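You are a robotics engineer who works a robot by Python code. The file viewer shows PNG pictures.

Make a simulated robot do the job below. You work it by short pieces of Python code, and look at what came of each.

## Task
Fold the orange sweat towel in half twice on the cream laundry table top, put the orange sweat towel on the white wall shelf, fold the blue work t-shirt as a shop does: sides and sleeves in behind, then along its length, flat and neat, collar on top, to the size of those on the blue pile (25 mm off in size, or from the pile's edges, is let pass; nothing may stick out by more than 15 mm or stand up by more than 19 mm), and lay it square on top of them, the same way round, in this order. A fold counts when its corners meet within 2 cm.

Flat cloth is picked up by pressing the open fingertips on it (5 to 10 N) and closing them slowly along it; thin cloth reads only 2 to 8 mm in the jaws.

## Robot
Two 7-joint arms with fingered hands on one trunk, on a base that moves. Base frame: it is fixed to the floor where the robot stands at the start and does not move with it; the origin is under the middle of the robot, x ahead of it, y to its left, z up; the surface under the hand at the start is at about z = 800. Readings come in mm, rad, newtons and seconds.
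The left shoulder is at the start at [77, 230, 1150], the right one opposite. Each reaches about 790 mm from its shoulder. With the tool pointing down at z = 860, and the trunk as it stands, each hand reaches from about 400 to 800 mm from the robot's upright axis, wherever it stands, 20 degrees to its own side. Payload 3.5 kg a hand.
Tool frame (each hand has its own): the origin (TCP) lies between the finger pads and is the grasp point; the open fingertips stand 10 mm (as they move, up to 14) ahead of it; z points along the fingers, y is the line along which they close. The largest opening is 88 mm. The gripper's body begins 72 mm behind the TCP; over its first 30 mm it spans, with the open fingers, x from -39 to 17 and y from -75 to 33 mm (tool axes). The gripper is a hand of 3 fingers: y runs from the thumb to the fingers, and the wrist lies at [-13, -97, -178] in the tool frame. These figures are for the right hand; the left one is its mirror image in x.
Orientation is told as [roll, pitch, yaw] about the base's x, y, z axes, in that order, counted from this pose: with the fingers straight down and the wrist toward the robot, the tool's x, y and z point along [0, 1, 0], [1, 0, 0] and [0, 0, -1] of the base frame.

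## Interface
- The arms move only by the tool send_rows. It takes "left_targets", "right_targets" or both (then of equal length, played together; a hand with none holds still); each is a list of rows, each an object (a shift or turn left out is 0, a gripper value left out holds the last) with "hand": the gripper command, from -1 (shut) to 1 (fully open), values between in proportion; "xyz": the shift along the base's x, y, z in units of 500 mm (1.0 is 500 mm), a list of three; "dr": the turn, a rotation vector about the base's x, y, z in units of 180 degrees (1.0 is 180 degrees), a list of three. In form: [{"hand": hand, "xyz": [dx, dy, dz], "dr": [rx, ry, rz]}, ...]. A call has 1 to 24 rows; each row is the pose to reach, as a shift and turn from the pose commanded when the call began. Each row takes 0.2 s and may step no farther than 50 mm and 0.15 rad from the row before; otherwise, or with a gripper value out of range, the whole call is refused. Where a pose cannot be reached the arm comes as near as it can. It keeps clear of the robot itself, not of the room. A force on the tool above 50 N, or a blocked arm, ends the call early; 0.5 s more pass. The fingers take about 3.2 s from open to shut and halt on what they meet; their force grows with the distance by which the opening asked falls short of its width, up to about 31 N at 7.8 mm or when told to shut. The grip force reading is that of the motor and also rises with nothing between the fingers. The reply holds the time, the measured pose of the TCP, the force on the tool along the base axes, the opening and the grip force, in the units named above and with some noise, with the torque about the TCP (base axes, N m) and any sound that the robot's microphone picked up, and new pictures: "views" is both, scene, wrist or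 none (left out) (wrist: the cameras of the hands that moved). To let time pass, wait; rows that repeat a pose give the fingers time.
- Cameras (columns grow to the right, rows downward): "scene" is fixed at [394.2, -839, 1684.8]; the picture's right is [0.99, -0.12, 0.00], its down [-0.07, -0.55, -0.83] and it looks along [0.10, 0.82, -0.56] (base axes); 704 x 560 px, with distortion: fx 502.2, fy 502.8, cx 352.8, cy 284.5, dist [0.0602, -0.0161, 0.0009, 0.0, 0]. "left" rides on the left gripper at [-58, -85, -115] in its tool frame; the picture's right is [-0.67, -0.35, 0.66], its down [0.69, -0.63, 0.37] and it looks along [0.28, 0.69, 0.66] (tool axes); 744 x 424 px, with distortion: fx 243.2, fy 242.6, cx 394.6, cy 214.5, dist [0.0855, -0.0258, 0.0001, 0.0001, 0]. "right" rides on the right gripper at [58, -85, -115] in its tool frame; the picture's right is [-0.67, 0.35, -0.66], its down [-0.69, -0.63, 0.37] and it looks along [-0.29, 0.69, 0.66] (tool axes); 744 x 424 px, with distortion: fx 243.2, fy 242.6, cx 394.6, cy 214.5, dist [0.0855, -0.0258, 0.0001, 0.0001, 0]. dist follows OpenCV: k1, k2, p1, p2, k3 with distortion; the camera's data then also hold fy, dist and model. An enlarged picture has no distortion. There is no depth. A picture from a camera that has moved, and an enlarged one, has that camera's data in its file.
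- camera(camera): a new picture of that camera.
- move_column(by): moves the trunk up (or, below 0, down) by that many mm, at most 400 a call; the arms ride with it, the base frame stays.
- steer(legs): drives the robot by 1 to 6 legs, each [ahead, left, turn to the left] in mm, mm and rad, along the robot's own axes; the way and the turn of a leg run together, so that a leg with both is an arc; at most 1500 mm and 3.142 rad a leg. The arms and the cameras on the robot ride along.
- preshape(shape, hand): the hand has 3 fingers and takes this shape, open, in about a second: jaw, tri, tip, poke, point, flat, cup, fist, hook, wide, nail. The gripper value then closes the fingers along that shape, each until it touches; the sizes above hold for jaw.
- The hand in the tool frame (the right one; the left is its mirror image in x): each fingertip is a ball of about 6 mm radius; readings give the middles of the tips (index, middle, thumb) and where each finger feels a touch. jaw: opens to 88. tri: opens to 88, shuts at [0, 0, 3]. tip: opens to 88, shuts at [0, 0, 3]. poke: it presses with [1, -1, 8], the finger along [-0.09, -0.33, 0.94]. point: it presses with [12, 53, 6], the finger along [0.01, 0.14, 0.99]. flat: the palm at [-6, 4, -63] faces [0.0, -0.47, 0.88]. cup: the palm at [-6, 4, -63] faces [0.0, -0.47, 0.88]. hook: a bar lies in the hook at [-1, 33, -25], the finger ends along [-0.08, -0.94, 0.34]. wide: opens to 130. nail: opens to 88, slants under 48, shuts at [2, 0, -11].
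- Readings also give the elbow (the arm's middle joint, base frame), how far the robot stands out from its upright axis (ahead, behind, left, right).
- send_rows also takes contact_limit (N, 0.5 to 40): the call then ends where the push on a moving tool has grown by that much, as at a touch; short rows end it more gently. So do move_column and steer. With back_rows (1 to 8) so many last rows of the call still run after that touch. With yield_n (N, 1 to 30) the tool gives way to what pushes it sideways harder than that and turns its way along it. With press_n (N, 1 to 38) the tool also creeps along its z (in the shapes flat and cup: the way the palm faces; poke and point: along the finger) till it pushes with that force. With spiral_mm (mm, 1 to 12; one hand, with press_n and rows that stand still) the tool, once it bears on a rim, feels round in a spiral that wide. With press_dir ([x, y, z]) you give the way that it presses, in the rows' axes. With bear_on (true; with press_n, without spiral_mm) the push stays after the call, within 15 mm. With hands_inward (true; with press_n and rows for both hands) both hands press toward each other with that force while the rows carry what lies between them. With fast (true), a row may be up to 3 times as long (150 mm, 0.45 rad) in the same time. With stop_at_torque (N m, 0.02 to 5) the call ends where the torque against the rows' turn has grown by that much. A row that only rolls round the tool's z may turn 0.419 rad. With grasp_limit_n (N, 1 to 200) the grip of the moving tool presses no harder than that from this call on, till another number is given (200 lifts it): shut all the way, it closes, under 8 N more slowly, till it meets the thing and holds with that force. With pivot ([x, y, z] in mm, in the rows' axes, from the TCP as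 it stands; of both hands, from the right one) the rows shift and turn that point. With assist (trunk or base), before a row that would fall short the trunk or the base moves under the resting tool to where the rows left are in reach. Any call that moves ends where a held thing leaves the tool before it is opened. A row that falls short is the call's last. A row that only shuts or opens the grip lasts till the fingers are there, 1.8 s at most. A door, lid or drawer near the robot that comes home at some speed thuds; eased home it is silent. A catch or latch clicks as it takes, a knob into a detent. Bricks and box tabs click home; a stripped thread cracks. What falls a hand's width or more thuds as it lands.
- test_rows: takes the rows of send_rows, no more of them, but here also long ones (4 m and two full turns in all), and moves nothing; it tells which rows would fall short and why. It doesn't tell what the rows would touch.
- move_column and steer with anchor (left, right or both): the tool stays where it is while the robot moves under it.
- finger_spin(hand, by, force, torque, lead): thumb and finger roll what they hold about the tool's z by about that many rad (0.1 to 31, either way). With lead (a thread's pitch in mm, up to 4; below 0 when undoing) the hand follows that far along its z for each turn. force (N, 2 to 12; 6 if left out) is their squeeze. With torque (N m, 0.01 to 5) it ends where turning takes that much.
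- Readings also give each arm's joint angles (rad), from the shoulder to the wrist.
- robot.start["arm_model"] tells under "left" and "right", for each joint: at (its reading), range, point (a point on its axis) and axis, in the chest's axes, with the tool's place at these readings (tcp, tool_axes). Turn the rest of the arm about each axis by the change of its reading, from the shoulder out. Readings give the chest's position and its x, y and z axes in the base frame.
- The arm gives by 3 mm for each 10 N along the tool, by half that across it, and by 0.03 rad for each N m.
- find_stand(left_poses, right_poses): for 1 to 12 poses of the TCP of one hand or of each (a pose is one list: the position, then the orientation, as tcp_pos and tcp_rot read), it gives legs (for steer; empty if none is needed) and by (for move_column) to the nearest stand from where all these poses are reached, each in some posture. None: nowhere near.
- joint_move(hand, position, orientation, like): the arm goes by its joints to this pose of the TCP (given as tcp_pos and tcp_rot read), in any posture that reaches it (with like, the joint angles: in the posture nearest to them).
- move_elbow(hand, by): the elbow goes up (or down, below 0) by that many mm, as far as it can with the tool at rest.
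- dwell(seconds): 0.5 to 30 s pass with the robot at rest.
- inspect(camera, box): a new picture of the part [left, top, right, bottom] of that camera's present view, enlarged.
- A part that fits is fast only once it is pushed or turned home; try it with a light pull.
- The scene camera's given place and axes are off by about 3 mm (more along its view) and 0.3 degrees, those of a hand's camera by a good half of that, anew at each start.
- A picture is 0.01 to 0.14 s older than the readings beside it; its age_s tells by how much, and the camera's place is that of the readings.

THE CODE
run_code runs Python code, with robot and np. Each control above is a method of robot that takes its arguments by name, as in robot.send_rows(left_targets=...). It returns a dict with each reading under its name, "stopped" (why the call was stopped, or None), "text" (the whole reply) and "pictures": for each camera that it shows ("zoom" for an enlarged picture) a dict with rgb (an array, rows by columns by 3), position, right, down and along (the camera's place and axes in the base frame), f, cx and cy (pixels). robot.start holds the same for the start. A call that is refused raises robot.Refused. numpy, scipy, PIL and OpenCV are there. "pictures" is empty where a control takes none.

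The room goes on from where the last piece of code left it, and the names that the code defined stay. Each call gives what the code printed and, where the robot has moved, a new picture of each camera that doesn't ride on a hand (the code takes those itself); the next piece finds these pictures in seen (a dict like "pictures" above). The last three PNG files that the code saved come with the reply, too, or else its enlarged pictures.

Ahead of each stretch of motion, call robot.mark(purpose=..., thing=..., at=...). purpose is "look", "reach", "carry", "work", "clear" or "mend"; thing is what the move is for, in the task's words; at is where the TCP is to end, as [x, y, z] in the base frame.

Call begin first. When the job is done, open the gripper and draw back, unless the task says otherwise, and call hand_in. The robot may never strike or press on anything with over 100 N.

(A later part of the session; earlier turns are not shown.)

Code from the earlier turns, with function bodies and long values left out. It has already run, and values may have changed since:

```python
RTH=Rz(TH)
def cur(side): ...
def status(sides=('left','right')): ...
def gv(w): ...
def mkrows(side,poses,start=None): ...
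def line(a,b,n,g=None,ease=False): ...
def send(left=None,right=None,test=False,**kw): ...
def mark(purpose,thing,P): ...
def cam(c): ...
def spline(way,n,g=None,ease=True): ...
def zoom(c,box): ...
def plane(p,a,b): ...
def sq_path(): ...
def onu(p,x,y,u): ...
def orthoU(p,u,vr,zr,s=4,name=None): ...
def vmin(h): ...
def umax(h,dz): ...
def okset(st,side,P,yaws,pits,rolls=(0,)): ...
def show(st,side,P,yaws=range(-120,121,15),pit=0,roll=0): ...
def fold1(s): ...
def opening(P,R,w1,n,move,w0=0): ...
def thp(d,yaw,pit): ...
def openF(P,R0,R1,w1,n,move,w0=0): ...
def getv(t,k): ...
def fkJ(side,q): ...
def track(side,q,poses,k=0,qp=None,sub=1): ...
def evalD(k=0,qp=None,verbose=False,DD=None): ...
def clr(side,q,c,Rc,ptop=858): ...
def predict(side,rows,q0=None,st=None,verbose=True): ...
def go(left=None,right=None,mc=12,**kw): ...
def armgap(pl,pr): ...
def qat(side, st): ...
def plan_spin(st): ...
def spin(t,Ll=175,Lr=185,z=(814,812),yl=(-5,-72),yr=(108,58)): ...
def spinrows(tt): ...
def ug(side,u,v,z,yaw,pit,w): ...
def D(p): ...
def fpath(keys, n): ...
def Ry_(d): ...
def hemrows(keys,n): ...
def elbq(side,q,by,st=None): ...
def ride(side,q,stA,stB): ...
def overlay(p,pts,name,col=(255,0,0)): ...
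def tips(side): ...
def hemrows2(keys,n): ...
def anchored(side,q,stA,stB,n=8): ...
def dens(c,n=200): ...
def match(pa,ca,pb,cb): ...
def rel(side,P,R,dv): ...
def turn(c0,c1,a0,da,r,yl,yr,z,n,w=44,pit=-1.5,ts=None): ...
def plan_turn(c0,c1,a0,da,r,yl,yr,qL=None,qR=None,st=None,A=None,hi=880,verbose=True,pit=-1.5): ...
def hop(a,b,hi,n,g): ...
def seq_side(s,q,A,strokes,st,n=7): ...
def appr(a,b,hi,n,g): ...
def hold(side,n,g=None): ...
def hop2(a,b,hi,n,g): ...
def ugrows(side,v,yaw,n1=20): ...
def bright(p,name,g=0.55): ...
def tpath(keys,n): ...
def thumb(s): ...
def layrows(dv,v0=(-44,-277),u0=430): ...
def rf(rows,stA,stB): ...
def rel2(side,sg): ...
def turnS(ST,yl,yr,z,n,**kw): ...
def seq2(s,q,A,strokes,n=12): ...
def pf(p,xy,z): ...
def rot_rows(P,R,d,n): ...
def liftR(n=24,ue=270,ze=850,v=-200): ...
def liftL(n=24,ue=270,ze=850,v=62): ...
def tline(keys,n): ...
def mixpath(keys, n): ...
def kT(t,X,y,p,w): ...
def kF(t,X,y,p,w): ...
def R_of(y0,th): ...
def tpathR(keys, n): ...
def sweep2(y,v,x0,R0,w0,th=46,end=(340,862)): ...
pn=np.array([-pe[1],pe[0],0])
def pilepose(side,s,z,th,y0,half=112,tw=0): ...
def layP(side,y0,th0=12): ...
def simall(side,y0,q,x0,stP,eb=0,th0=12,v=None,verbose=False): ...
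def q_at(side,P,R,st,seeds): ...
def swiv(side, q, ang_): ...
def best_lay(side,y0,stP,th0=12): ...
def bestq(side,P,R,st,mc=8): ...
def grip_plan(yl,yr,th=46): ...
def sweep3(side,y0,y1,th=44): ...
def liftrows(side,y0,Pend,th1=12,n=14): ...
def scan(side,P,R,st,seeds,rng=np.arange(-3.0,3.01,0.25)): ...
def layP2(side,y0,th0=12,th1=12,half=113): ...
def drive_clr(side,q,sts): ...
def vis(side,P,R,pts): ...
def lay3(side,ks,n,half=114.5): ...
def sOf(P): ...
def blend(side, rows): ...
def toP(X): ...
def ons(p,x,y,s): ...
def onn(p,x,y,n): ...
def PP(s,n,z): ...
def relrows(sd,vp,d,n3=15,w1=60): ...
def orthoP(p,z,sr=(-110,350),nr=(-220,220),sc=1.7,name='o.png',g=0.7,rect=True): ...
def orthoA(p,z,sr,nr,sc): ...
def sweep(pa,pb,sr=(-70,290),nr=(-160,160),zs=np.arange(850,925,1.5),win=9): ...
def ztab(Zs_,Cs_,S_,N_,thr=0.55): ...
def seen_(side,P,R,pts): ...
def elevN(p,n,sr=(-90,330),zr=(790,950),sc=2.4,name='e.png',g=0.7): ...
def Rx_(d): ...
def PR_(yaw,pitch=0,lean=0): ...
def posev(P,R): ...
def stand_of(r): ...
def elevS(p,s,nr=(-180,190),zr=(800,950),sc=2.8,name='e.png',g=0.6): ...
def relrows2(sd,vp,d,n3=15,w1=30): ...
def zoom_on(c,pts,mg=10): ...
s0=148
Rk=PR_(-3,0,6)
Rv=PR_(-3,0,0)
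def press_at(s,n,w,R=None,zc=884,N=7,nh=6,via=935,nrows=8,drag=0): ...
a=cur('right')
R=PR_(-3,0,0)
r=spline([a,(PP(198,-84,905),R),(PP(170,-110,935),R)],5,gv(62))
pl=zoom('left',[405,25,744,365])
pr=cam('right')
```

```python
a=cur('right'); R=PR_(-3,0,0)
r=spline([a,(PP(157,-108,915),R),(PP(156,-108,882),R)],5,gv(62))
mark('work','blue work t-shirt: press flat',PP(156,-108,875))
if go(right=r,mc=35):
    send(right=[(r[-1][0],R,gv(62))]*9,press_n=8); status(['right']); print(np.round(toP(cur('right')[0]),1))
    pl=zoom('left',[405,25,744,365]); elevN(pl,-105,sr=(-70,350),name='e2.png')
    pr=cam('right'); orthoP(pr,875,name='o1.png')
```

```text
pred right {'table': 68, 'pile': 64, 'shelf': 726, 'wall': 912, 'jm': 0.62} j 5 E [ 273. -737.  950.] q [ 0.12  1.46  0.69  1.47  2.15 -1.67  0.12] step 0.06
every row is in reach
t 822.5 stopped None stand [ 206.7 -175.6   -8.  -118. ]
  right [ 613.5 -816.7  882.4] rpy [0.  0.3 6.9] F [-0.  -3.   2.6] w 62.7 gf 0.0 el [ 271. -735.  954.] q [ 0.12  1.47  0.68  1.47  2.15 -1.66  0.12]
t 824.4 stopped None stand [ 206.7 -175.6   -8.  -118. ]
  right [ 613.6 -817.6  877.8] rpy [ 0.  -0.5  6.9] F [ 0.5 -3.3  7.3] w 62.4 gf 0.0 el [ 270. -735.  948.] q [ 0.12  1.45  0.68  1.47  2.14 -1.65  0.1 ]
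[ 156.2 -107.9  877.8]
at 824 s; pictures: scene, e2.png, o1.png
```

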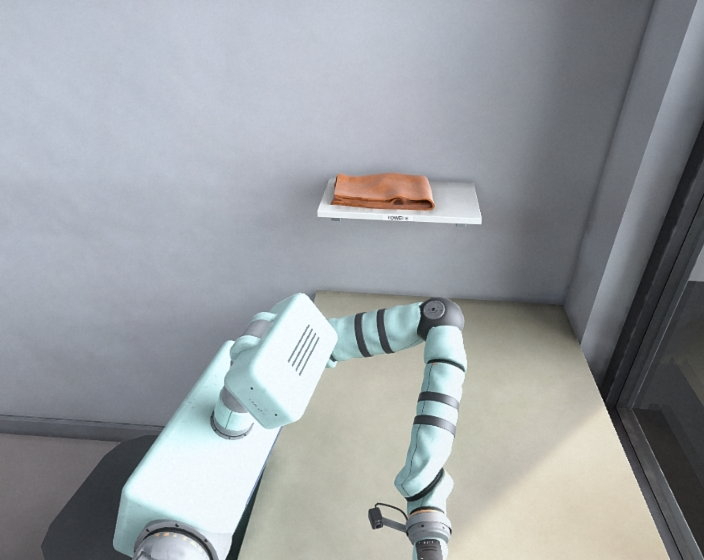

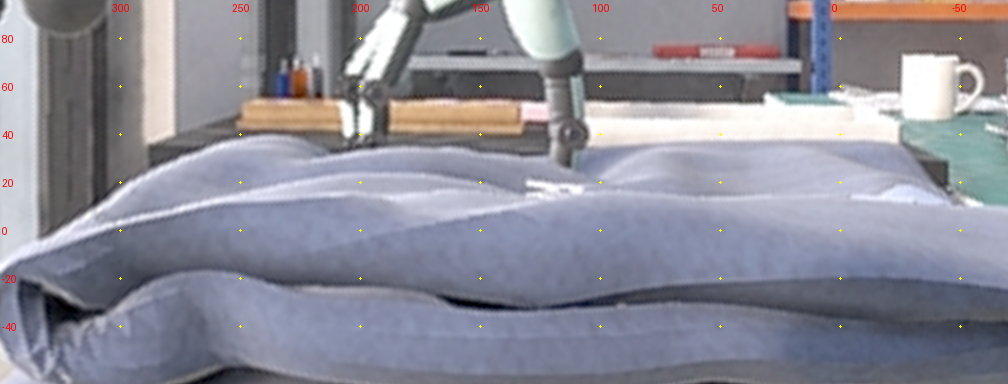

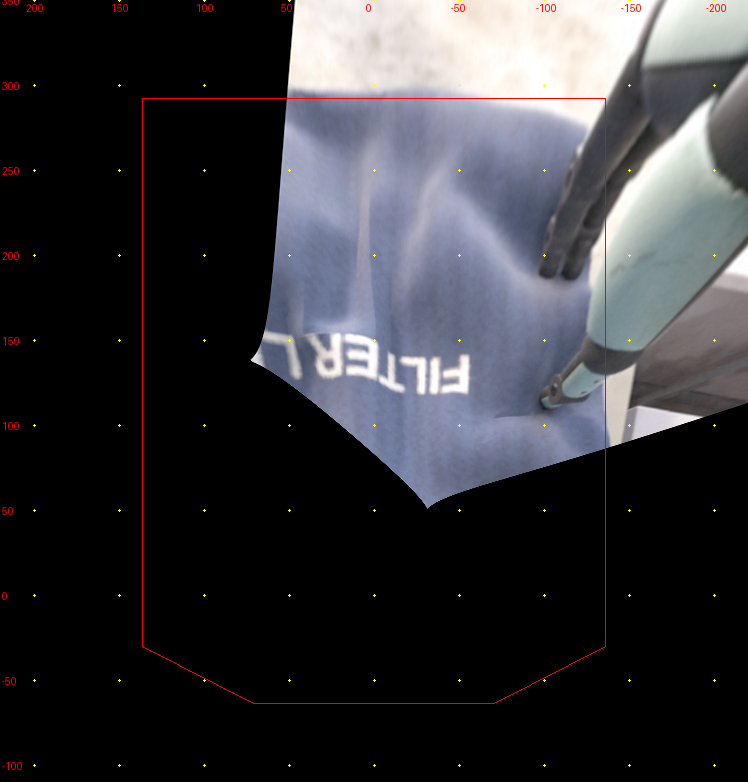

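```python
a=cur('right'); R=PR_(-3,0,0)
r=spline([a,(PP(155,-108,905),R),(PP(145,-90,960),R)],5,gv(62))
mark('clear','blue work t-shirt',r[-1][0]); go(right=r,mc=35)
pl=zoom('left',[405,25,744,365]); elevN(pl,115,sr=(-70,350),name='e1.png'); elevN(pl,-105,sr=(-70,350),name='e2.png')
pr=cam('right'); prR=pr; orthoP(pr,885,name='o1.png')
```

```text
pred right {'table': 76, 'pile': 68, 'shelf': 725, 'wall': 911, 'jm': 0.56} j 5 E [ 273. -737.  992.] q [ 0.06  1.58  0.86  1.45  2.3  -1.83  0.26] step 0.06
every row is in reach
t 825.9 stopped None stand [ 206.7 -175.6   -8.  -118. ]
  right [ 599.  -802.5  956.9] rpy [-0.3  0.4  6.9] F [ 1.6 -3.  -0.9] w 63.0 gf 0.0 el [ 271. -736.  990.] q [ 0.06  1.58  0.87  1.46  2.29 -1.83  0.26]
at 826 s; pictures: scene, e1.png, e2.png, o1.png
```

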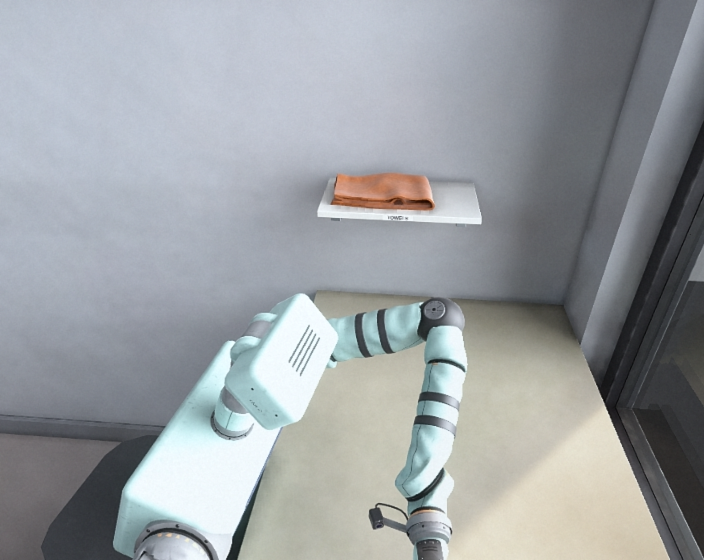

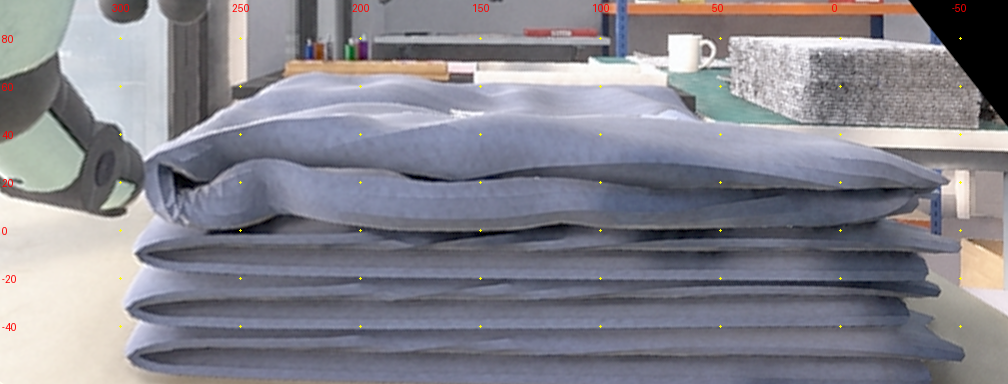

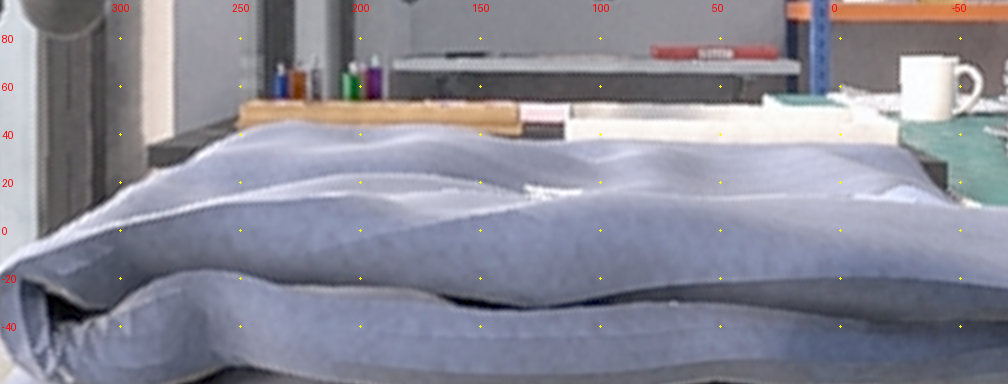

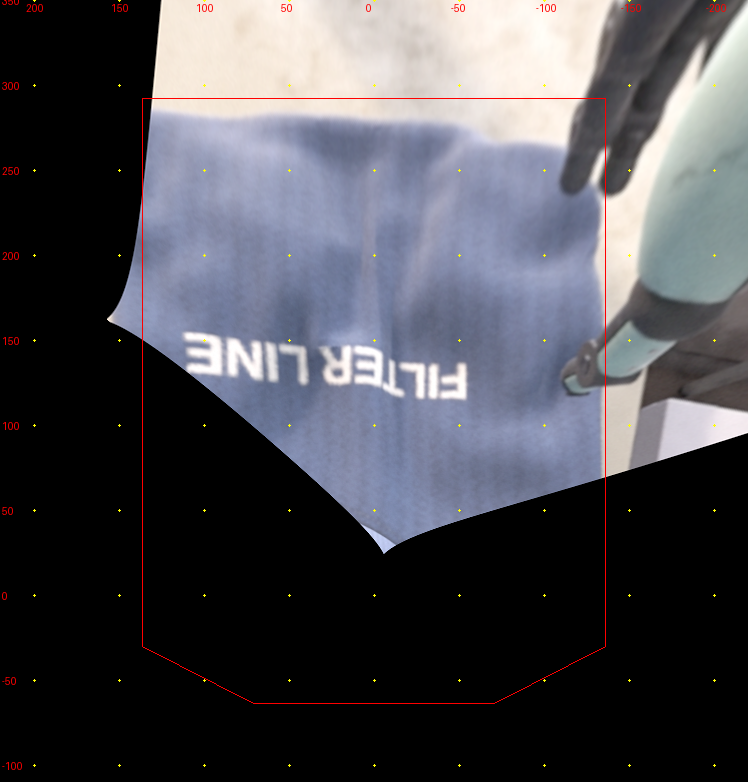

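```python
a=cur('right'); Rv=PR_(0,0,0)
r=line(a,(PP(140,80,969),Rv),6,gv(70),ease=True)
mark('reach','blue work t-shirt: left edge',r[-1][0]); go(right=r,mc=35)
pr=cam('right'); prL=pr; orthoP(pr,885,name='o1.png')
Zs_,Cs_,S_,N_=sweep(prL,prR); ztab(Zs_,Cs_,S_,N_,0.55)
```

```text
pred right {'table': 94, 'pile': 83, 'shelf': 726, 'wall': 911, 'jm': 0.42} j 4 E [ 247. -736.  981.] q [-0.1   1.51  1.13  2.1   2.35 -1.86  0.8 ] step 0.13
every row is in reach
t 828.0 stopped None stand [ 206.7 -175.6   -8.  -118. ]
  right [ 565.9 -635.6  968.7] rpy [0.4 0.1 9.9] F [ 1.2 -1.2  1. ] w 70.5 gf 0.0 el [ 245. -734.  983.] q [-0.11  1.52  1.13  2.09  2.35 -1.85  0.79]
    n:  150  130  110   90   70   50   30   10  -10  -30  -50  -70  -90 -110 -130 -150
s  280    .    .   27   27   27    .    .    .    .    .    .    .    .    .    .    .
s  260    .    .    .   24    .    .    .   26    .    .    .    .    .    .    .    .
s  240    .    .    .   39    .    .   26   23    .    .    .    .    .    .    .    .
s  220    .    .   42   41   41    .   26   23    .    .    .    .    .    .    .    .
s  200    .    .    .   42   42   42    .    5    .    .    .    .   39   21    .    .
s  180    .    .    .   42   41   41    .    .    .    .    .   41   38   23    .    .
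s  160    .    .   42   41   36   26    .    .    .    .   23   38   39    .    .    .
s  140    .    .   42   39   36    .    .    .    .   18   23   24    .    .    .    .
s  120    .    .   44   47   35    .    .    .   18   18   23   23    .    .    .    .
s  100    .    .    .    .    .    .    .    .    .    .    .    .    .    .    .    .
s   80    .    .    .    .    .    .    .    .    .    .    .    .    .    .    .    .
s   60    .    .    .    .    .    .    .    .    .    .    .    .    .    .    .    .
s   40    .    .    .    .    .    .    .    .    .    .    .    .    .    .    .    .
s   20    .    .    .    .    .    .    .    .    .    .    .    .    .    .    .    .
s    0    .    .    .    .    .    .    .    .    .    .    .    .    .    .    .    .
s  -20    .    .    .    .    .    .    .    .    .    .    .    .    .    .    .    .
s  -40    .    .    .    .    .    .    .    .    .    .    .    .    .    .    .    .
s  -60    .    .    .    .    .    .    .    .    .    .    .    .    .    .    .    .
at 828 s; pictures: scene, o1.png
```

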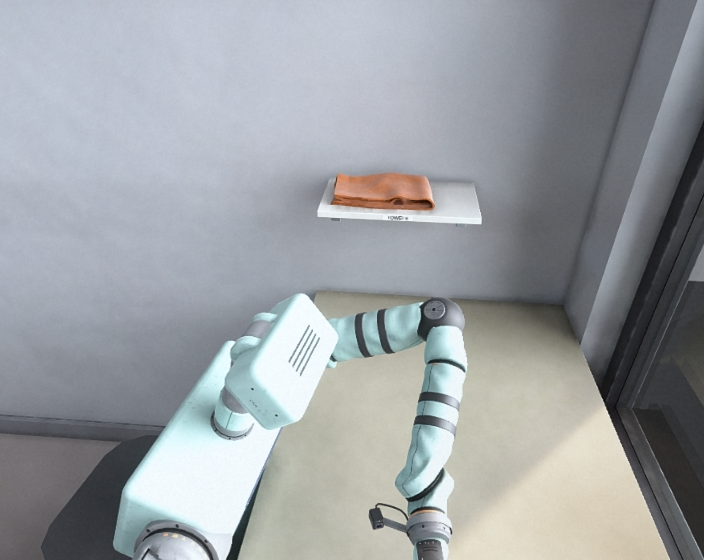

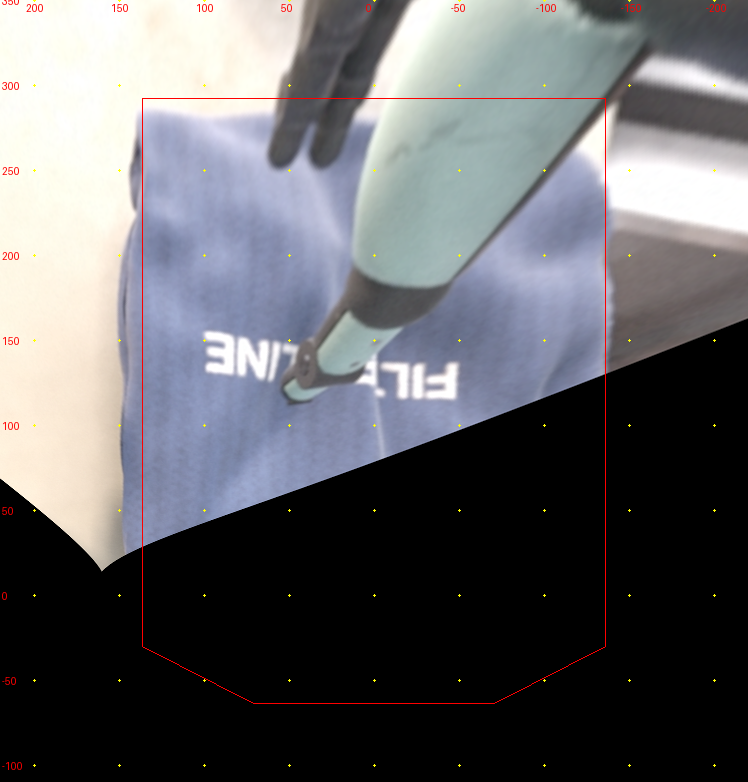

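```python
a=cur('right'); R=PR_(2,0,0)
r=spline([a,(PP(168,112,925),R),(PP(172,110,882),R)],6,gv(86))
mark('work','blue work t-shirt: press flat',PP(172,104,877))
if go(right=r,mc=35):
    P=r[-1][0]
    send(right=[(P-pn*d,R,gv(86)) for d in (0,0,1.5,3,4.5,6,6,6,6)],press_n=8); status(['right']); print(np.round(toP(cur('right')[0]),1))
    pl=zoom('left',[405,25,744,365]); elevN(pl,120,sr=(-70,350),name='e1.png')
    pr=cam('right'); orthoP(pr,875,name='o1.png')
```

```text
pred right {'table': 90, 'pile': 81, 'shelf': 726, 'wall': 911, 'jm': 0.26} j 4 E [ 248. -735.  961.] q [-0.08  1.47  0.82  2.26  2.02 -1.54  0.73] step 0.07
every row is in reach
t 829.7 stopped None stand [ 206.7 -175.6   -8.  -118. ]
  right [ 590.7 -599.6  882.7] rpy [-0.2  0.  11.9] F [-1.6 -2.9  2.1] w 81.6 gf 0.1 el [ 248. -733.  959.] q [-0.04  1.46  0.78  2.26  2.01 -1.56  0.74]
t 832.0 stopped None stand [ 206.7 -175.6   -8.  -118. ]
  right [ 592.1 -605.8  877.1] rpy [-0.1 -0.2 12.5] F [-1.8 -1.2  7.9] w 76.8 gf 0.1 el [ 246. -732.  952.] q [-0.04  1.43  0.77  2.24  2.   -1.55  0.7 ]
[171.8 104.4 877.1]
at 833 s; pictures: scene, e1.png, o1.png
```

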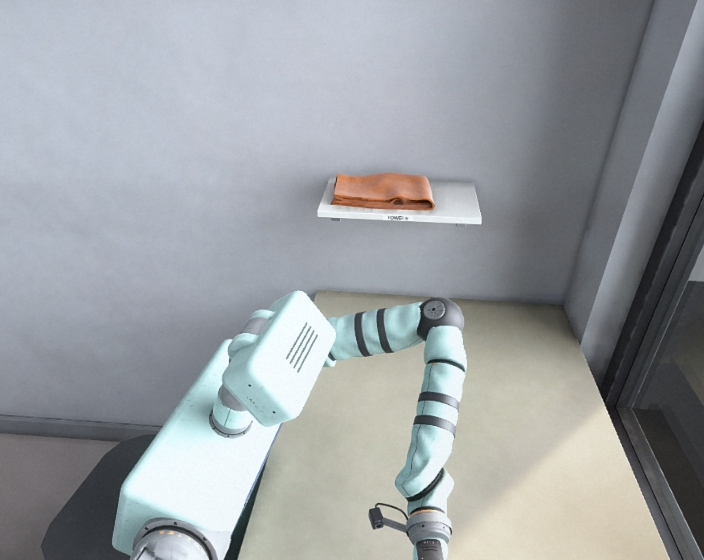

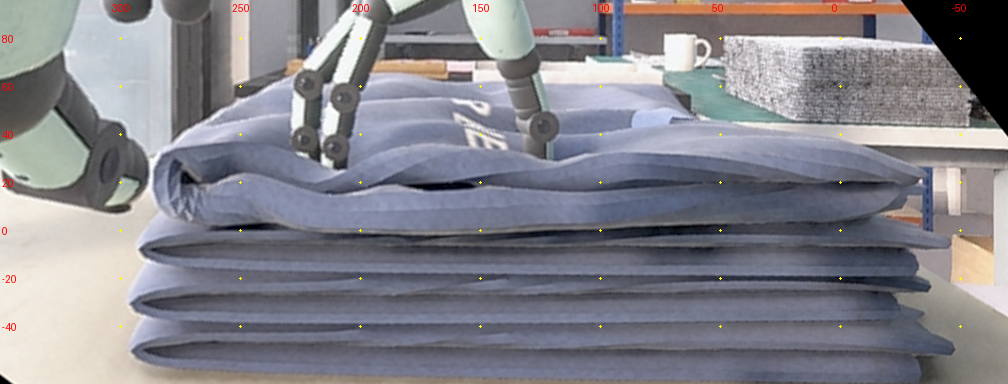

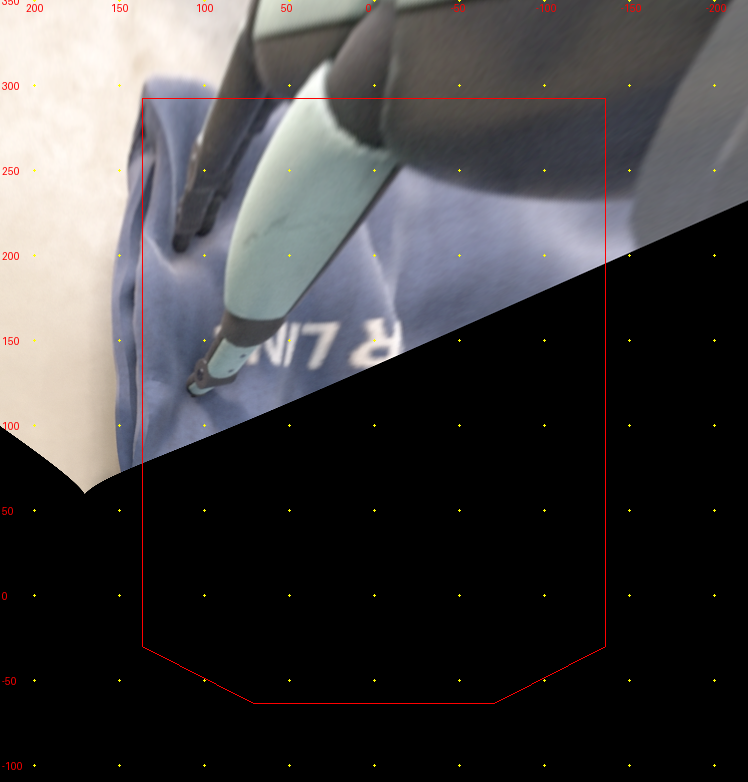

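```python
a=cur('right'); Rv=PR_(0,0,0)
r=spline([a,(PP(170,104,905),R),(PP(140,82,965),Rv)],6,gv(70))
mark('clear','blue work t-shirt',r[-1][0]); go(right=r,mc=35)
pl=zoom('left',[405,25,744,365]); elevN(pl,120,sr=(-70,350),name='e1.png')
pr=cam('right'); prL=pr; orthoP(pr,880,name='o1.png')
```

```text
pred right {'table': 89, 'pile': 82, 'shelf': 724, 'wall': 910, 'jm': 0.29} j 4 E [ 244. -734.  981.] q [-0.1   1.5   1.1   2.11  2.33 -1.84  0.79] step 0.07
every row is in reach
t 834.3 stopped None stand [ 206.7 -175.6   -8.  -118. ]
  right [ 564.9 -634.2  963.2] rpy [ 0.2  0.1 10. ] F [ 0.4 -3.1  0. ] w 70.2 gf 0.0 el [ 243. -733.  980.] q [-0.1   1.5   1.1   2.11  2.33 -1.83  0.79]
at 834 s; pictures: scene, e1.png, o1.png
```

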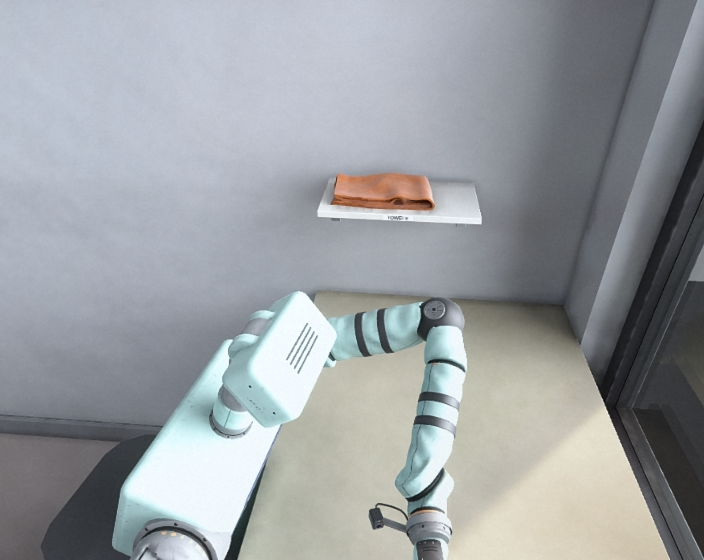

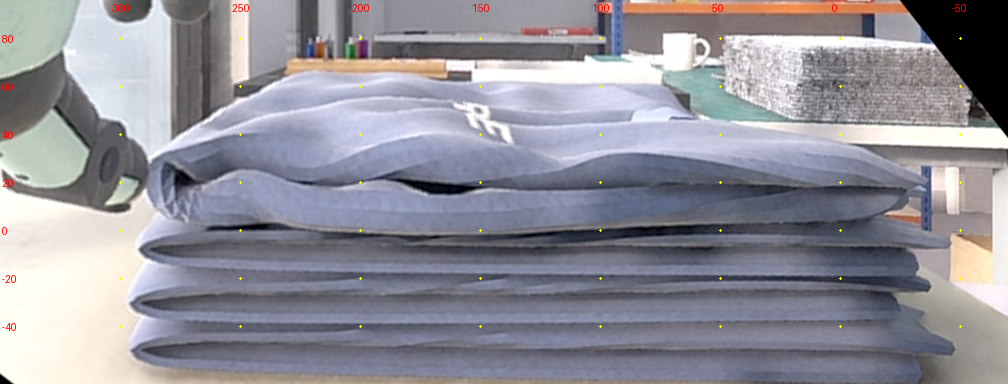

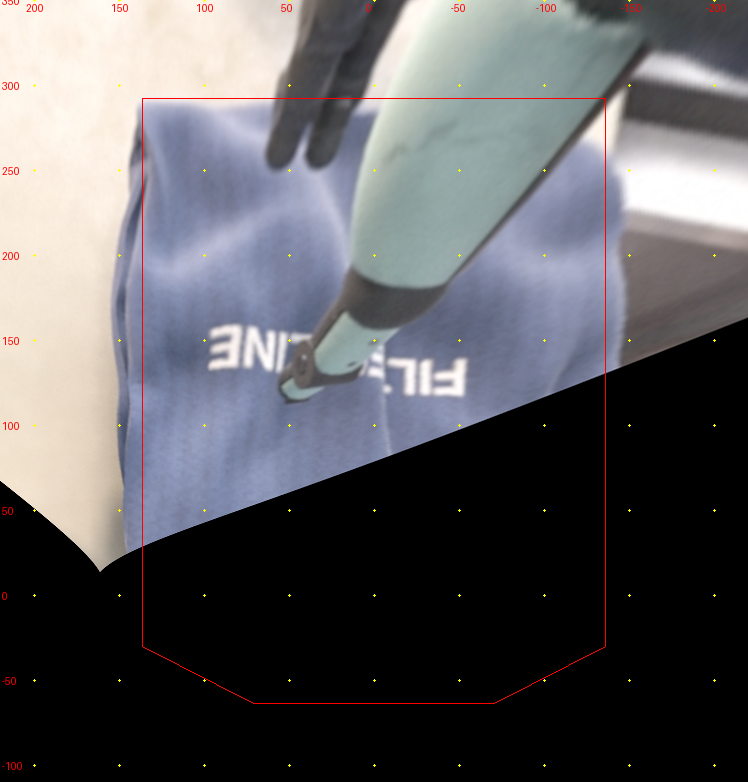

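```python
a=cur('right')
for s0,yw,pt,ln,w in [(150,4,6,-3,52),(155,4,5,-3,48),(160,4,4,-4,44),(150,6,7,0,52)]:
    Rk=PR_(yw,pt,ln)
    r1=spline([a,(PP(s0,160,940),Rk),(PP(s0,178,890),Rk),(PP(s0,176,847),Rk)],9,gv(w))
    r2=spline([(PP(s0,176,847),Rk),(PP(s0,153,862),Rk),(PP(s0,140,866),Rk),(PP(s0,131,868),Rk)],6,gv(w),ease=False)
    print(s0,yw,pt,ln); pp=predict('right',r1+r2)
    for nm,y in (('thumb',-w/2-6),('fingers',w/2+6)):
        print('  ',nm,np.round(toP(r2[-1][0]+Rk@np.array([0,y,4]))))
    t=robot.test_rows(right_targets=mkrows('right',r1+r2)); print(t['text'][:60])
```

```text
150 4 6 -3
 pred right {'table': 99, 'pile': 94, 'shelf': 725, 'wall': 910, 'jm': 0.03} j 4 E [ 244. -735.  986.] q [-0.19  1.53  0.86  2.34  2.03 -1.57  0.8 ] step 0.1
   thumb [118. 129. 868.]
   fingers [181. 133. 861.]
every row is in reach
right fingertips at the last pose, as 
155 4 5 -3
 pred right {'table': 99, 'pile': 94, 'shelf': 725, 'wall': 910, 'jm': 0.03} j 4 E [ 245. -735.  986.] q [-0.18  1.54  0.84  2.34  2.01 -1.54  0.79] step 0.1
   thumb [125. 129. 867.]
   fingers [184. 133. 861.]
every row is in reach
right fingertips at the last pose, as 
160 4 4 -4
 pred right {'table': 99, 'pile': 94, 'shelf': 725, 'wall': 910, 'jm': 0.03} j 4 E [ 248. -736.  988.] q [-0.17  1.55  0.83  2.35  1.97 -1.51  0.79] step 0.1
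   thumb [132. 129. 866.]
   fingers [188. 132. 862.]
every row is in reach
right fingertips at the last pose, as 
150 6 7 0
 pred right {'table': 99, 'pile': 93, 'shelf': 725, 'wall': 910, 'jm': 0.07} j 4 E [ 245. -735.  984.] q [-0.17  1.53  0.84  2.3   2.1  -1.56  0.73] step 0.09
   thumb [118. 128. 868.]
   fingers [181. 134. 860.]
every row is in reach
right fingertips at the last pose, as
at 834 s; pictures: scene
```

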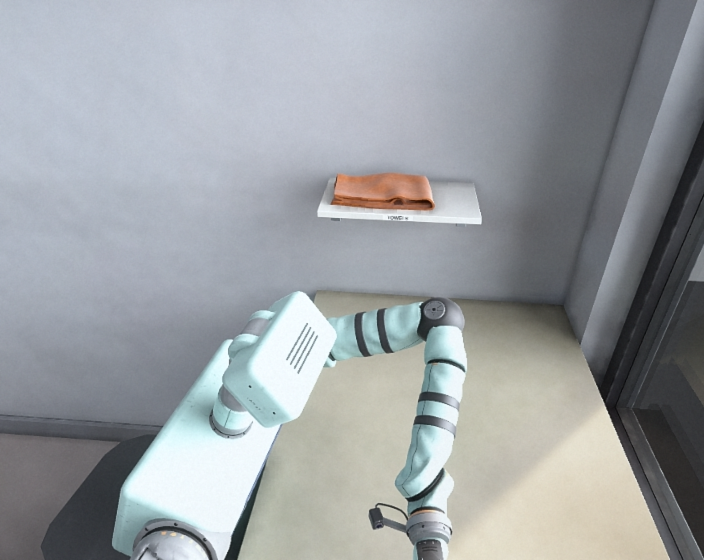

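```python
s0,w=150,52; Rk=PR_(4,6,-3)
r1=spline([a,(PP(s0,160,940),Rk),(PP(s0,178,890),Rk),(PP(s0,176,849),Rk)],9,gv(w))
r2=spline([(PP(s0,176,849),Rk),(PP(s0,153,864),Rk),(PP(s0,140,869),Rk),(PP(s0,130,871.5),Rk)],6,gv(w),ease=False)
mark('work','blue work t-shirt: tuck the left edge in',r2[-1][0])
if go(right=r1+r2,mc=35):
    pl=zoom('left',[405,25,744,365]); elevN(pl,120,sr=(-70,350),name='e0.png')
    a=cur('right'); Rv=PR_(0,0,0)
    r=spline([a,(PP(s0,150,874),Rk),(PP(s0,168,888),Rk),(PP(s0-3,158,935),Rk),(PP(140,85,965),Rv)],10,gv(70))
    mark('clear','blue work t-shirt',r[-1][0]); go(right=r,mc=35)
    pl=zoom('left',[405,25,744,365]); elevN(pl,120,sr=(-70,350),name='e1.png')
    pr=cam('right'); prL=pr; orthoP(pr,880,name='o1.png')
```

```text
pred right {'table': 99, 'pile': 94, 'shelf': 725, 'wall': 910, 'jm': 0.03} j 4 E [ 245. -735.  987.] q [-0.18  1.54  0.87  2.34  2.04 -1.58  0.8 ] step 0.09
every row is in reach
t 837.7 stopped None stand [ 206.7 -175.6   -8.  -118. ]
  right [ 566.1 -584.9  871.5] rpy [-2.9  6.  13.7] F [ 1.  -0.9 -0.5] w 52.5 gf 0.1 el [ 243. -733.  981.] q [-0.18  1.52  0.88  2.34  2.06 -1.6   0.8 ]
 pred right {'table': 95, 'pile': 89, 'shelf': 725, 'wall': 910, 'jm': 0.1} j 4 E [ 245. -735.  981.] q [-0.11  1.51  1.13  2.12  2.34 -1.84  0.8 ] step 0.08
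every row is in reach
t 840.1 stopped None stand [ 206.7 -175.6   -8.  -118. ]
  right [ 564.7 -630.5  964.2] rpy [ 0.1  0.6 10. ] F [ 0.  -1.9  0.3] w 70.5 gf 0.1 el [ 245. -734.  983.] q [-0.11  1.52  1.13  2.12  2.34 -1.84  0.81]
at 840 s; pictures: scene, e0.png, e1.png, o1.png
```

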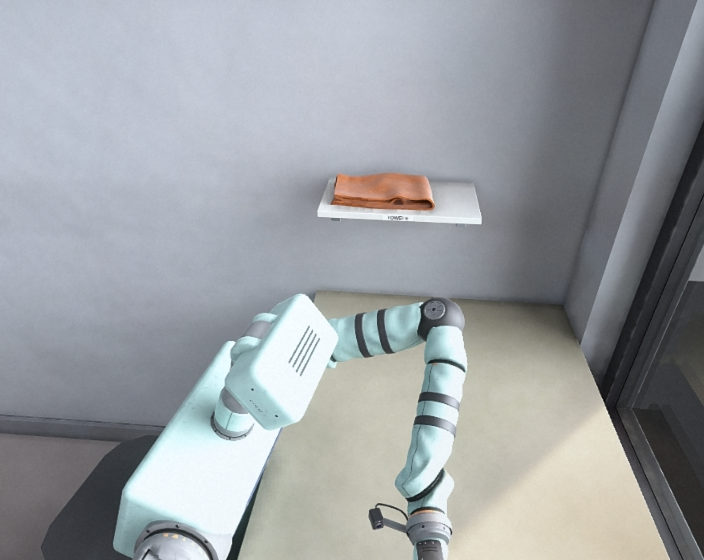

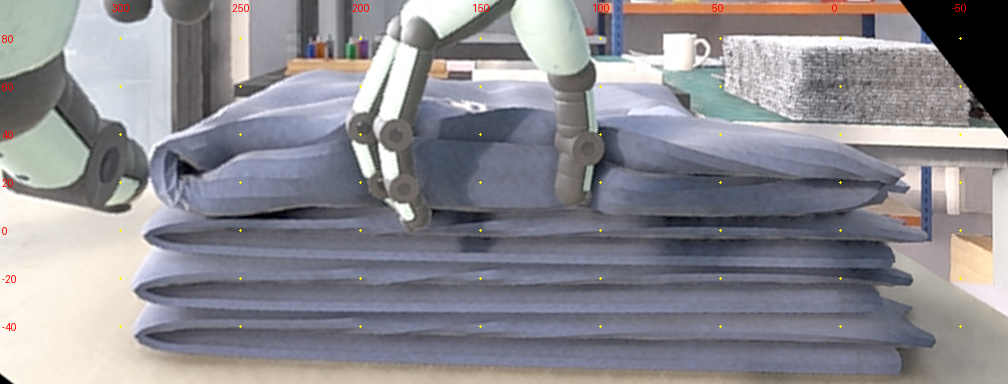

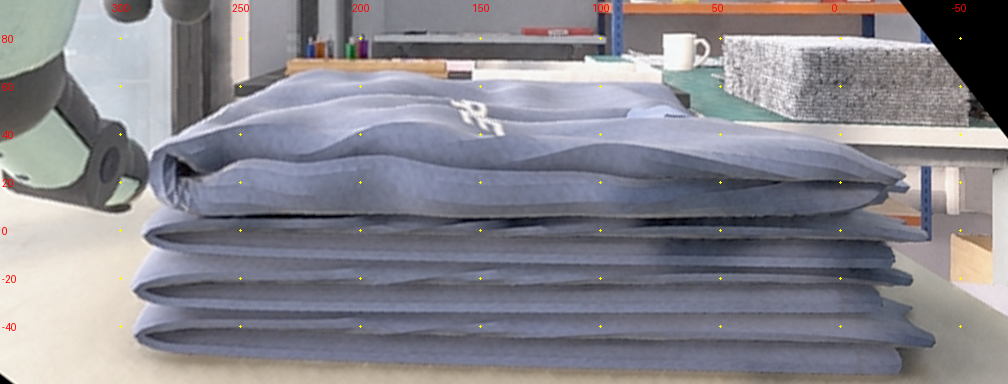

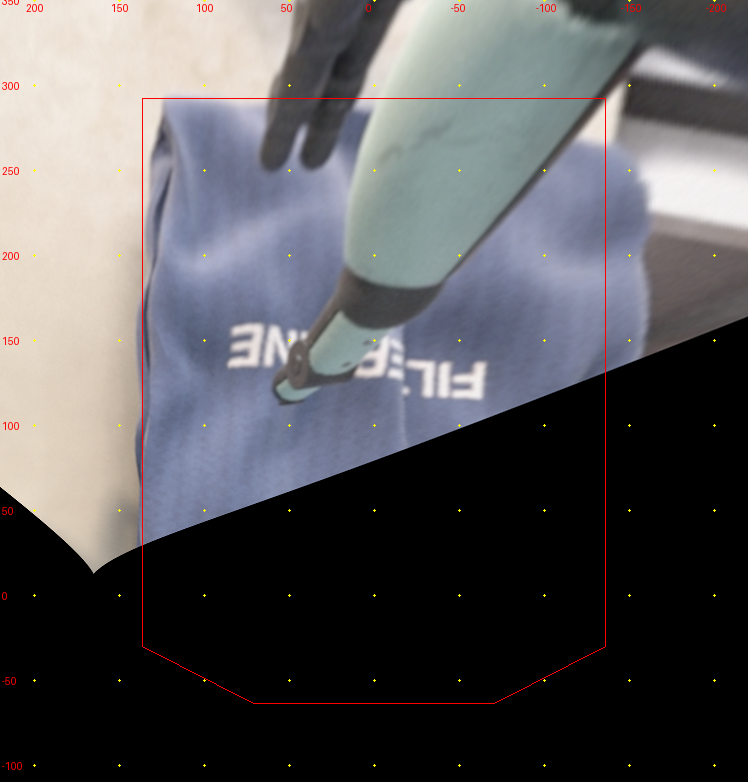

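```python
a=cur('right'); Rv=PR_(-3,0,0)
r=line(a,(PP(140,-195,965),Rv),9,gv(62),ease=True)
mark('look','blue work t-shirt: right edge',r[-1][0]); go(right=r,mc=35)
pr=cam('right'); prR=pr; orthoP(pr,885,name='o1.png'); print(toP(RTH.T@np.array(pr['position'])))
pl=zoom('left',[405,25,744,365]); elevN(pl,-115,sr=(-110,310),name='e2.png')
Zs_,Cs_,S_,N_=sweep(prL,prR); ztab(Zs_,Cs_,S_,N_,0.55)
```

```text
pred right {'table': 91, 'pile': 85, 'shelf': 725, 'wall': 910, 'jm': -0.57} j 5 E [ 353. -698. 1108.] q [-0.32  2.18  0.08  0.65  3.43 -1.53 -0.64] step 0.74
every row is in reach
t 843.5 stopped None stand [ 206.7 -175.6   -8.  -118. ]
  right [ 612.8 -906.4  965.5] rpy [-0.1 -0.3  6.6] F [-1.  -3.  -0.2] w 63.6 gf 0.1 el [ 335. -726. 1042.] q [ 0.91  1.76 -0.15  0.79  2.49 -1.81 -0.21]
[  58.5 -131.4 1080.1]
    n:  150  130  110   90   70   50   30   10  -10  -30  -50  -70  -90 -110 -130 -150
s  280    .    .    .    .    .    .   48   50    8   24    .    .    .    .    .   48
s  260    .    .    .    .    .   21    .    .    8    .    .    .    .   66    .    .
s  240    .    .    .    .    .    .    .    5    5    .    .    .    .    .    .   35
s  220    .    .    .    .    .    .    .    6    .    .    .    .    .   39   36   36
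s  200    .    .    .    .    .    .   45    .    .    .    .    .   38   36    .    .
s  180    .    .    .    .    .    .    .    .    .    .    .   39   39   36    .   -1
s  160    .    .    .    .    .    .    .    .    .    .   20   23   39   39    .    .
s  140    .    .    .    .    .    .    .    .    .   18   20   23    .    .    .    .
s  120    .    .    .    .    .    .    .    .    .   18   20   23    .    .    .    .
s  100    .    .    .    .    .    .    .    .    .    .    .    .    .    .    .    .
s   80    .    .    .    .    .    .    .    .    .    .    .    .    .    .    .    .
s   60    .    .    .    .    .    .    .    .    .    .    .    .    .    .    .    .
s   40    .    .    .    .    .    .    .    .    .    .    .    .    .    .    .    .
s   20    .    .    .    .    .    .    .    .    .    .    .    .    .    .    .    .
s    0    .    .    .    .    .    .    .    .    .    .    .    .    .    .    .    .
s  -20    .    .    .    .    .    .    .    .    .    .    .    .    .    .    .    .
s  -40    .    .    .    .    .    .    .    .    .    .    .    .    .    .    .    .
s  -60    .    .    .    .    .    .    .    .    .    .    .    .    .    .    .    .
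at 844 s; pictures: scene, o1.png, e2.png
```

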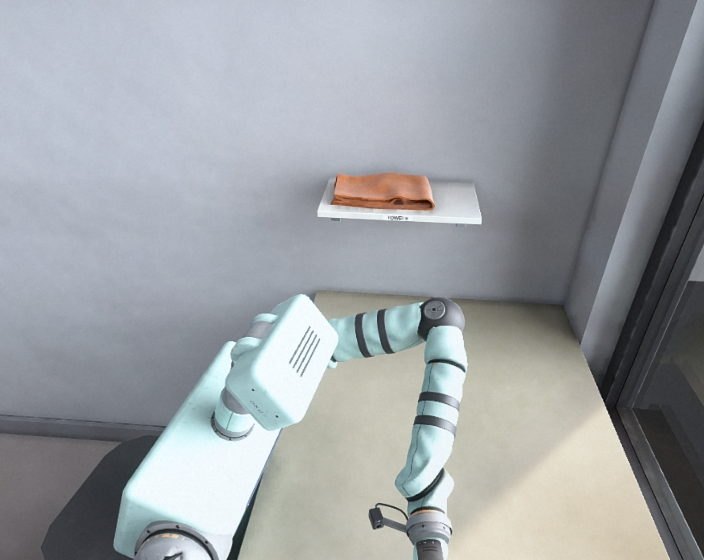

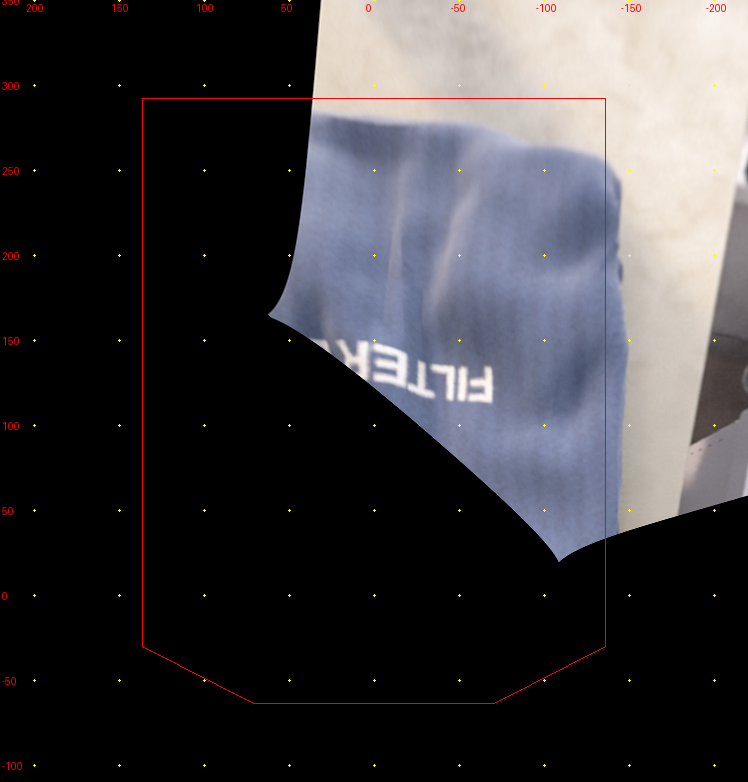

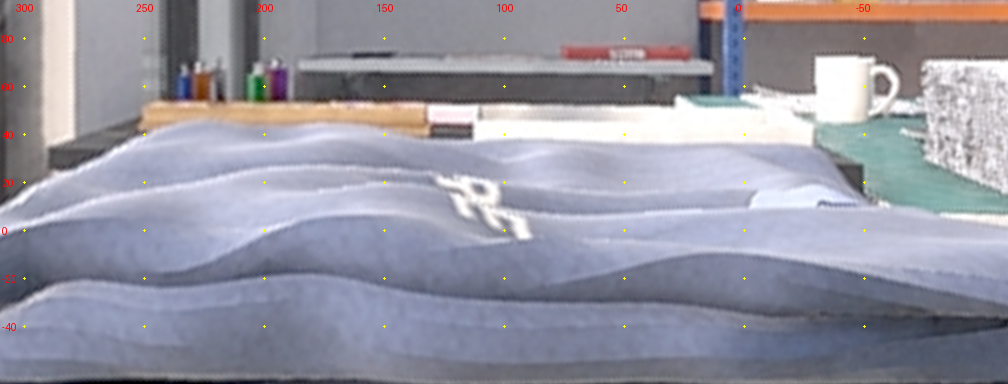

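```python
a=cur('right'); R=PR_(-3,0,0)
r=spline([a,(PP(190,-122,930),R),(PP(196,-116,883),R)],8,gv(50))
mark('work','blue work t-shirt: press flat',PP(196,-114,877))
if go(right=r,mc=35):
    P=r[-1][0]
    send(right=[(P+pn*d,R,gv(50)) for d in (0,0,0.7,1.4,2,2,2,2,2)],press_n=8); status(['right']); print(np.round(toP(cur('right')[0]),1))
    a=cur('right')
    r=spline([a,(PP(195,-113,905),R),(PP(180,-60,945),R)],5,gv(50))
    mark('clear','blue work t-shirt',r[-1][0]); go(right=r,mc=35)
    pl=zoom('left',[405,25,744,365]); elevN(pl,-115,sr=(-110,310),name='e2.png'); elevN(pl,35,sr=(-100,320),name='e1.png')
    pr=cam('right'); prM=pr; orthoP(pr,890,name='o1.png')
```

```text
pred right {'table': 89, 'pile': 79, 'shelf': 726, 'wall': 912, 'jm': 0.22} j 5 E [ 298. -738.  997.] q [ 0.22  1.65  0.38  1.34  2.24 -1.43 -0.01] step 0.44
every row is in reach
t 845.5 stopped None stand [ 206.7 -175.6   -8.  -118. ]
  right [ 653.6 -817.3  883.4] rpy [-0.4 -0.1  7.1] F [-2.2 -1.6  4.1] w 51.3 gf 0.1 el [ 297. -736.  990.] q [ 0.25  1.62  0.39  1.36  2.21 -1.46  0.01]
t 847.9 stopped None stand [ 206.7 -175.6   -8.  -118. ]
  right [ 653.4 -816.7  878.8] rpy [0.2 0.1 7. ] F [-1.2 -4.8  6.7] w 49.8 gf 0.1 el [ 297. -736.  988.] q [ 0.26  1.61  0.38  1.35  2.21 -1.46  0.01]
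[ 195.6 -113.8  878.8]
 pred right {'table': 91, 'pile': 79, 'shelf': 726, 'wall': 911, 'jm': 0.59} j 5 E [ 280. -737.  998.] q [ 0.08  1.62  0.74  1.56  2.25 -1.67  0.31] step 0.13
every row is in reach
t 850.0 stopped None stand [ 206.7 -175.6   -8.  -118. ]
  right [ 629.3 -767.8  942.4] rpy [0.3 0.3 7.1] F [ 1.2 -2.8  0.3] w 51.0 gf 0.1 el [ 279. -735.  996.] q [ 0.09  1.61  0.74  1.56  2.24 -1.68  0.3 ]
at 850 s; pictures: scene, e2.png, e1.png, o1.png
```

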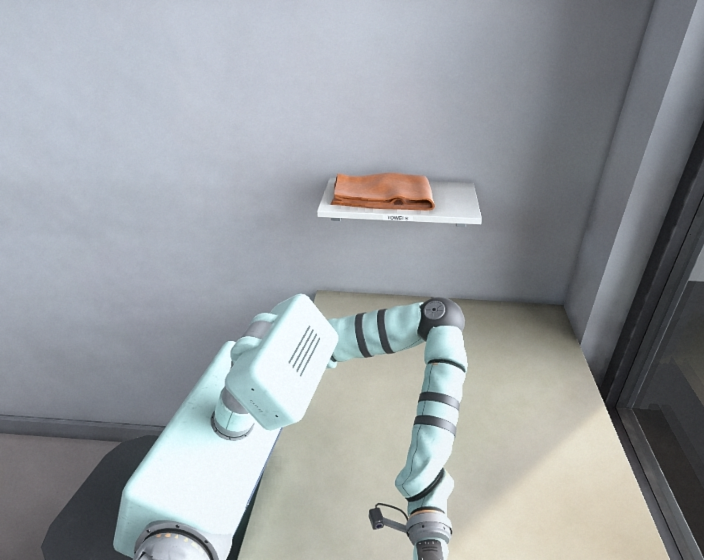

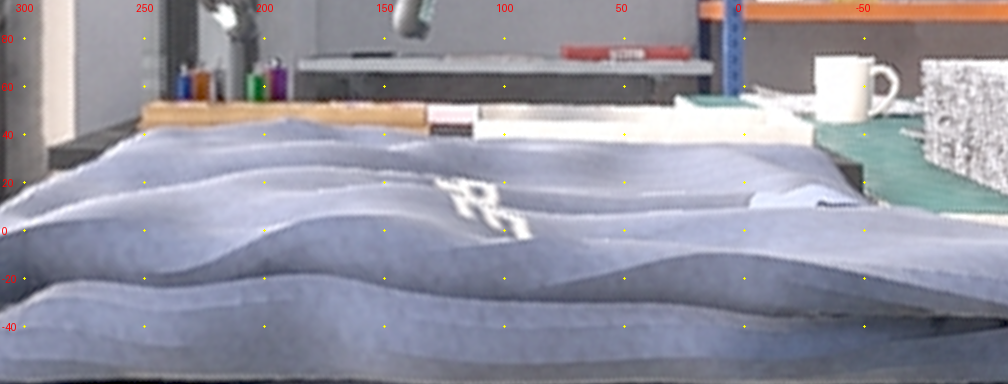

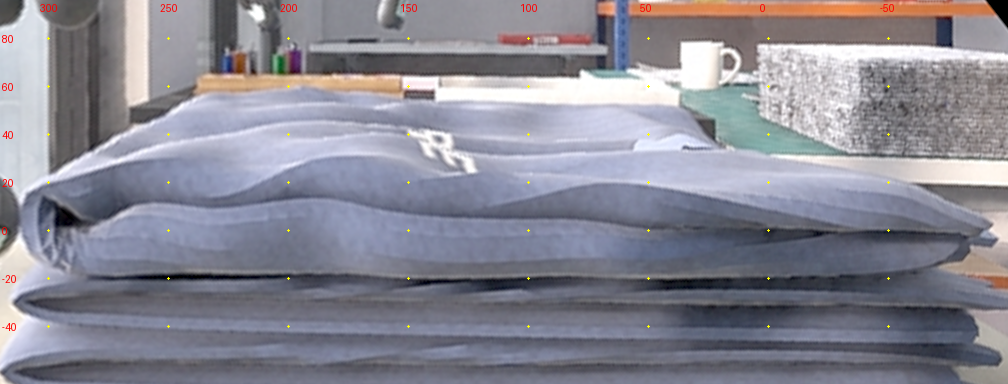

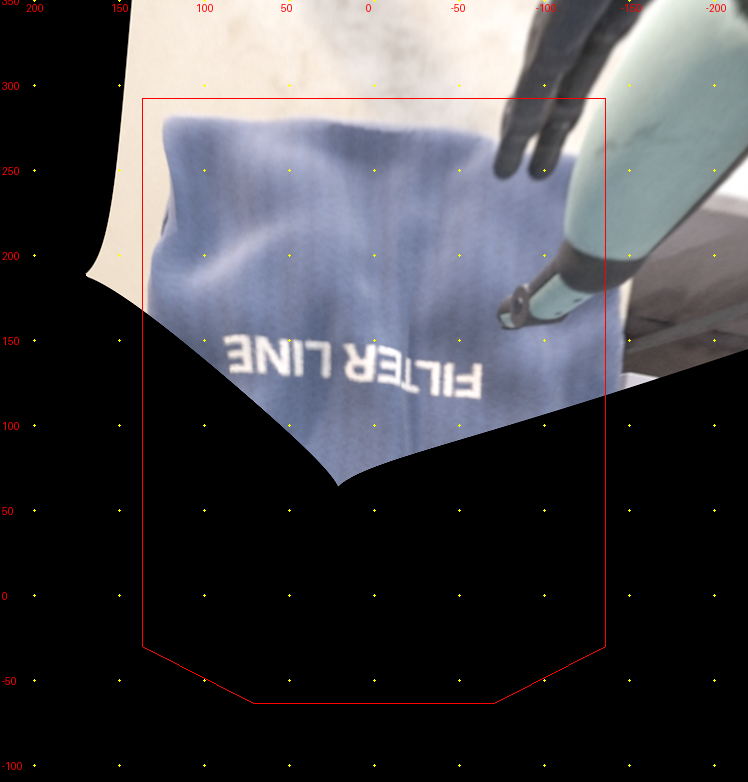

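```python
a=cur('right'); R=PR_(0,0,0)
r=spline([a,(PP(183,28,925),R),(PP(185,36,881),R)],7,gv(36))
mark('work','blue work t-shirt: press flat',PP(185,36,876))
if go(right=r,mc=35):
    P=r[-1][0]
    send(right=[(P,R,gv(36))]*8,press_n=8); status(['right']); print(np.round(toP(cur('right')[0]),1))
    pl=zoom('left',[405,25,744,365]); elevN(pl,35,sr=(-100,320),name='e0.png')
    a=cur('right')
    r=spline([a,(PP(184,38,905),R),(PP(160,75,950),R)],5,gv(50))
    mark('clear','blue work t-shirt',r[-1][0]); go(right=r,mc=35)
    pl=zoom('left',[405,25,744,365]); elevN(pl,35,sr=(-100,320),name='e1.png')
    pr=cam('right'); prL=pr; orthoP(pr,880,name='o1.png')
```

```text
pred right {'table': 77, 'pile': 70, 'shelf': 726, 'wall': 911, 'jm': 0.51} j 4 E [ 258. -736.  952.] q [ 0.01  1.46  0.74  2.    2.05 -1.57  0.53] step 0.1
every row is in reach
t 852.6 stopped None stand [ 206.7 -175.6   -8.  -118. ]
  right [ 616.3 -671.3  881.6] rpy [-0.  -0.2 10. ] F [ 0.9 -2.4  2.4] w 35.4 gf 0.0 el [ 256. -733.  953.] q [-0.    1.45  0.74  2.    2.04 -1.56  0.52]
t 854.5 stopped None stand [ 206.7 -175.6   -8.  -118. ]
  right [ 617.6 -669.8  877.6] rpy [-0.1 -0.4  9.9] F [-1.9 -2.5  7.3] w 36.3 gf 0.0 el [ 256. -733.  951.] q [ 0.    1.45  0.72  2.01  2.02 -1.54  0.52]
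[185.8  37.  877.6]
 pred right {'table': 85, 'pile': 76, 'shelf': 725, 'wall': 910, 'jm': 0.43} j 4 E [ 254. -736.  982.] q [-0.06  1.53  1.    2.08  2.25 -1.75  0.74] step 0.07
every row is in reach
t 855.9 stopped None stand [ 206.7 -175.6   -8.  -118. ]
  right [ 585.4 -637.5  946.7] rpy [0.  0.  9.9] F [ 1.  -3.4  0.4] w 50.1 gf 0.0 el [ 252. -734.  980.] q [-0.07  1.52  1.01  2.09  2.24 -1.75  0.74]
at 856 s; pictures: scene, e0.png, e1.png, o1.png
```

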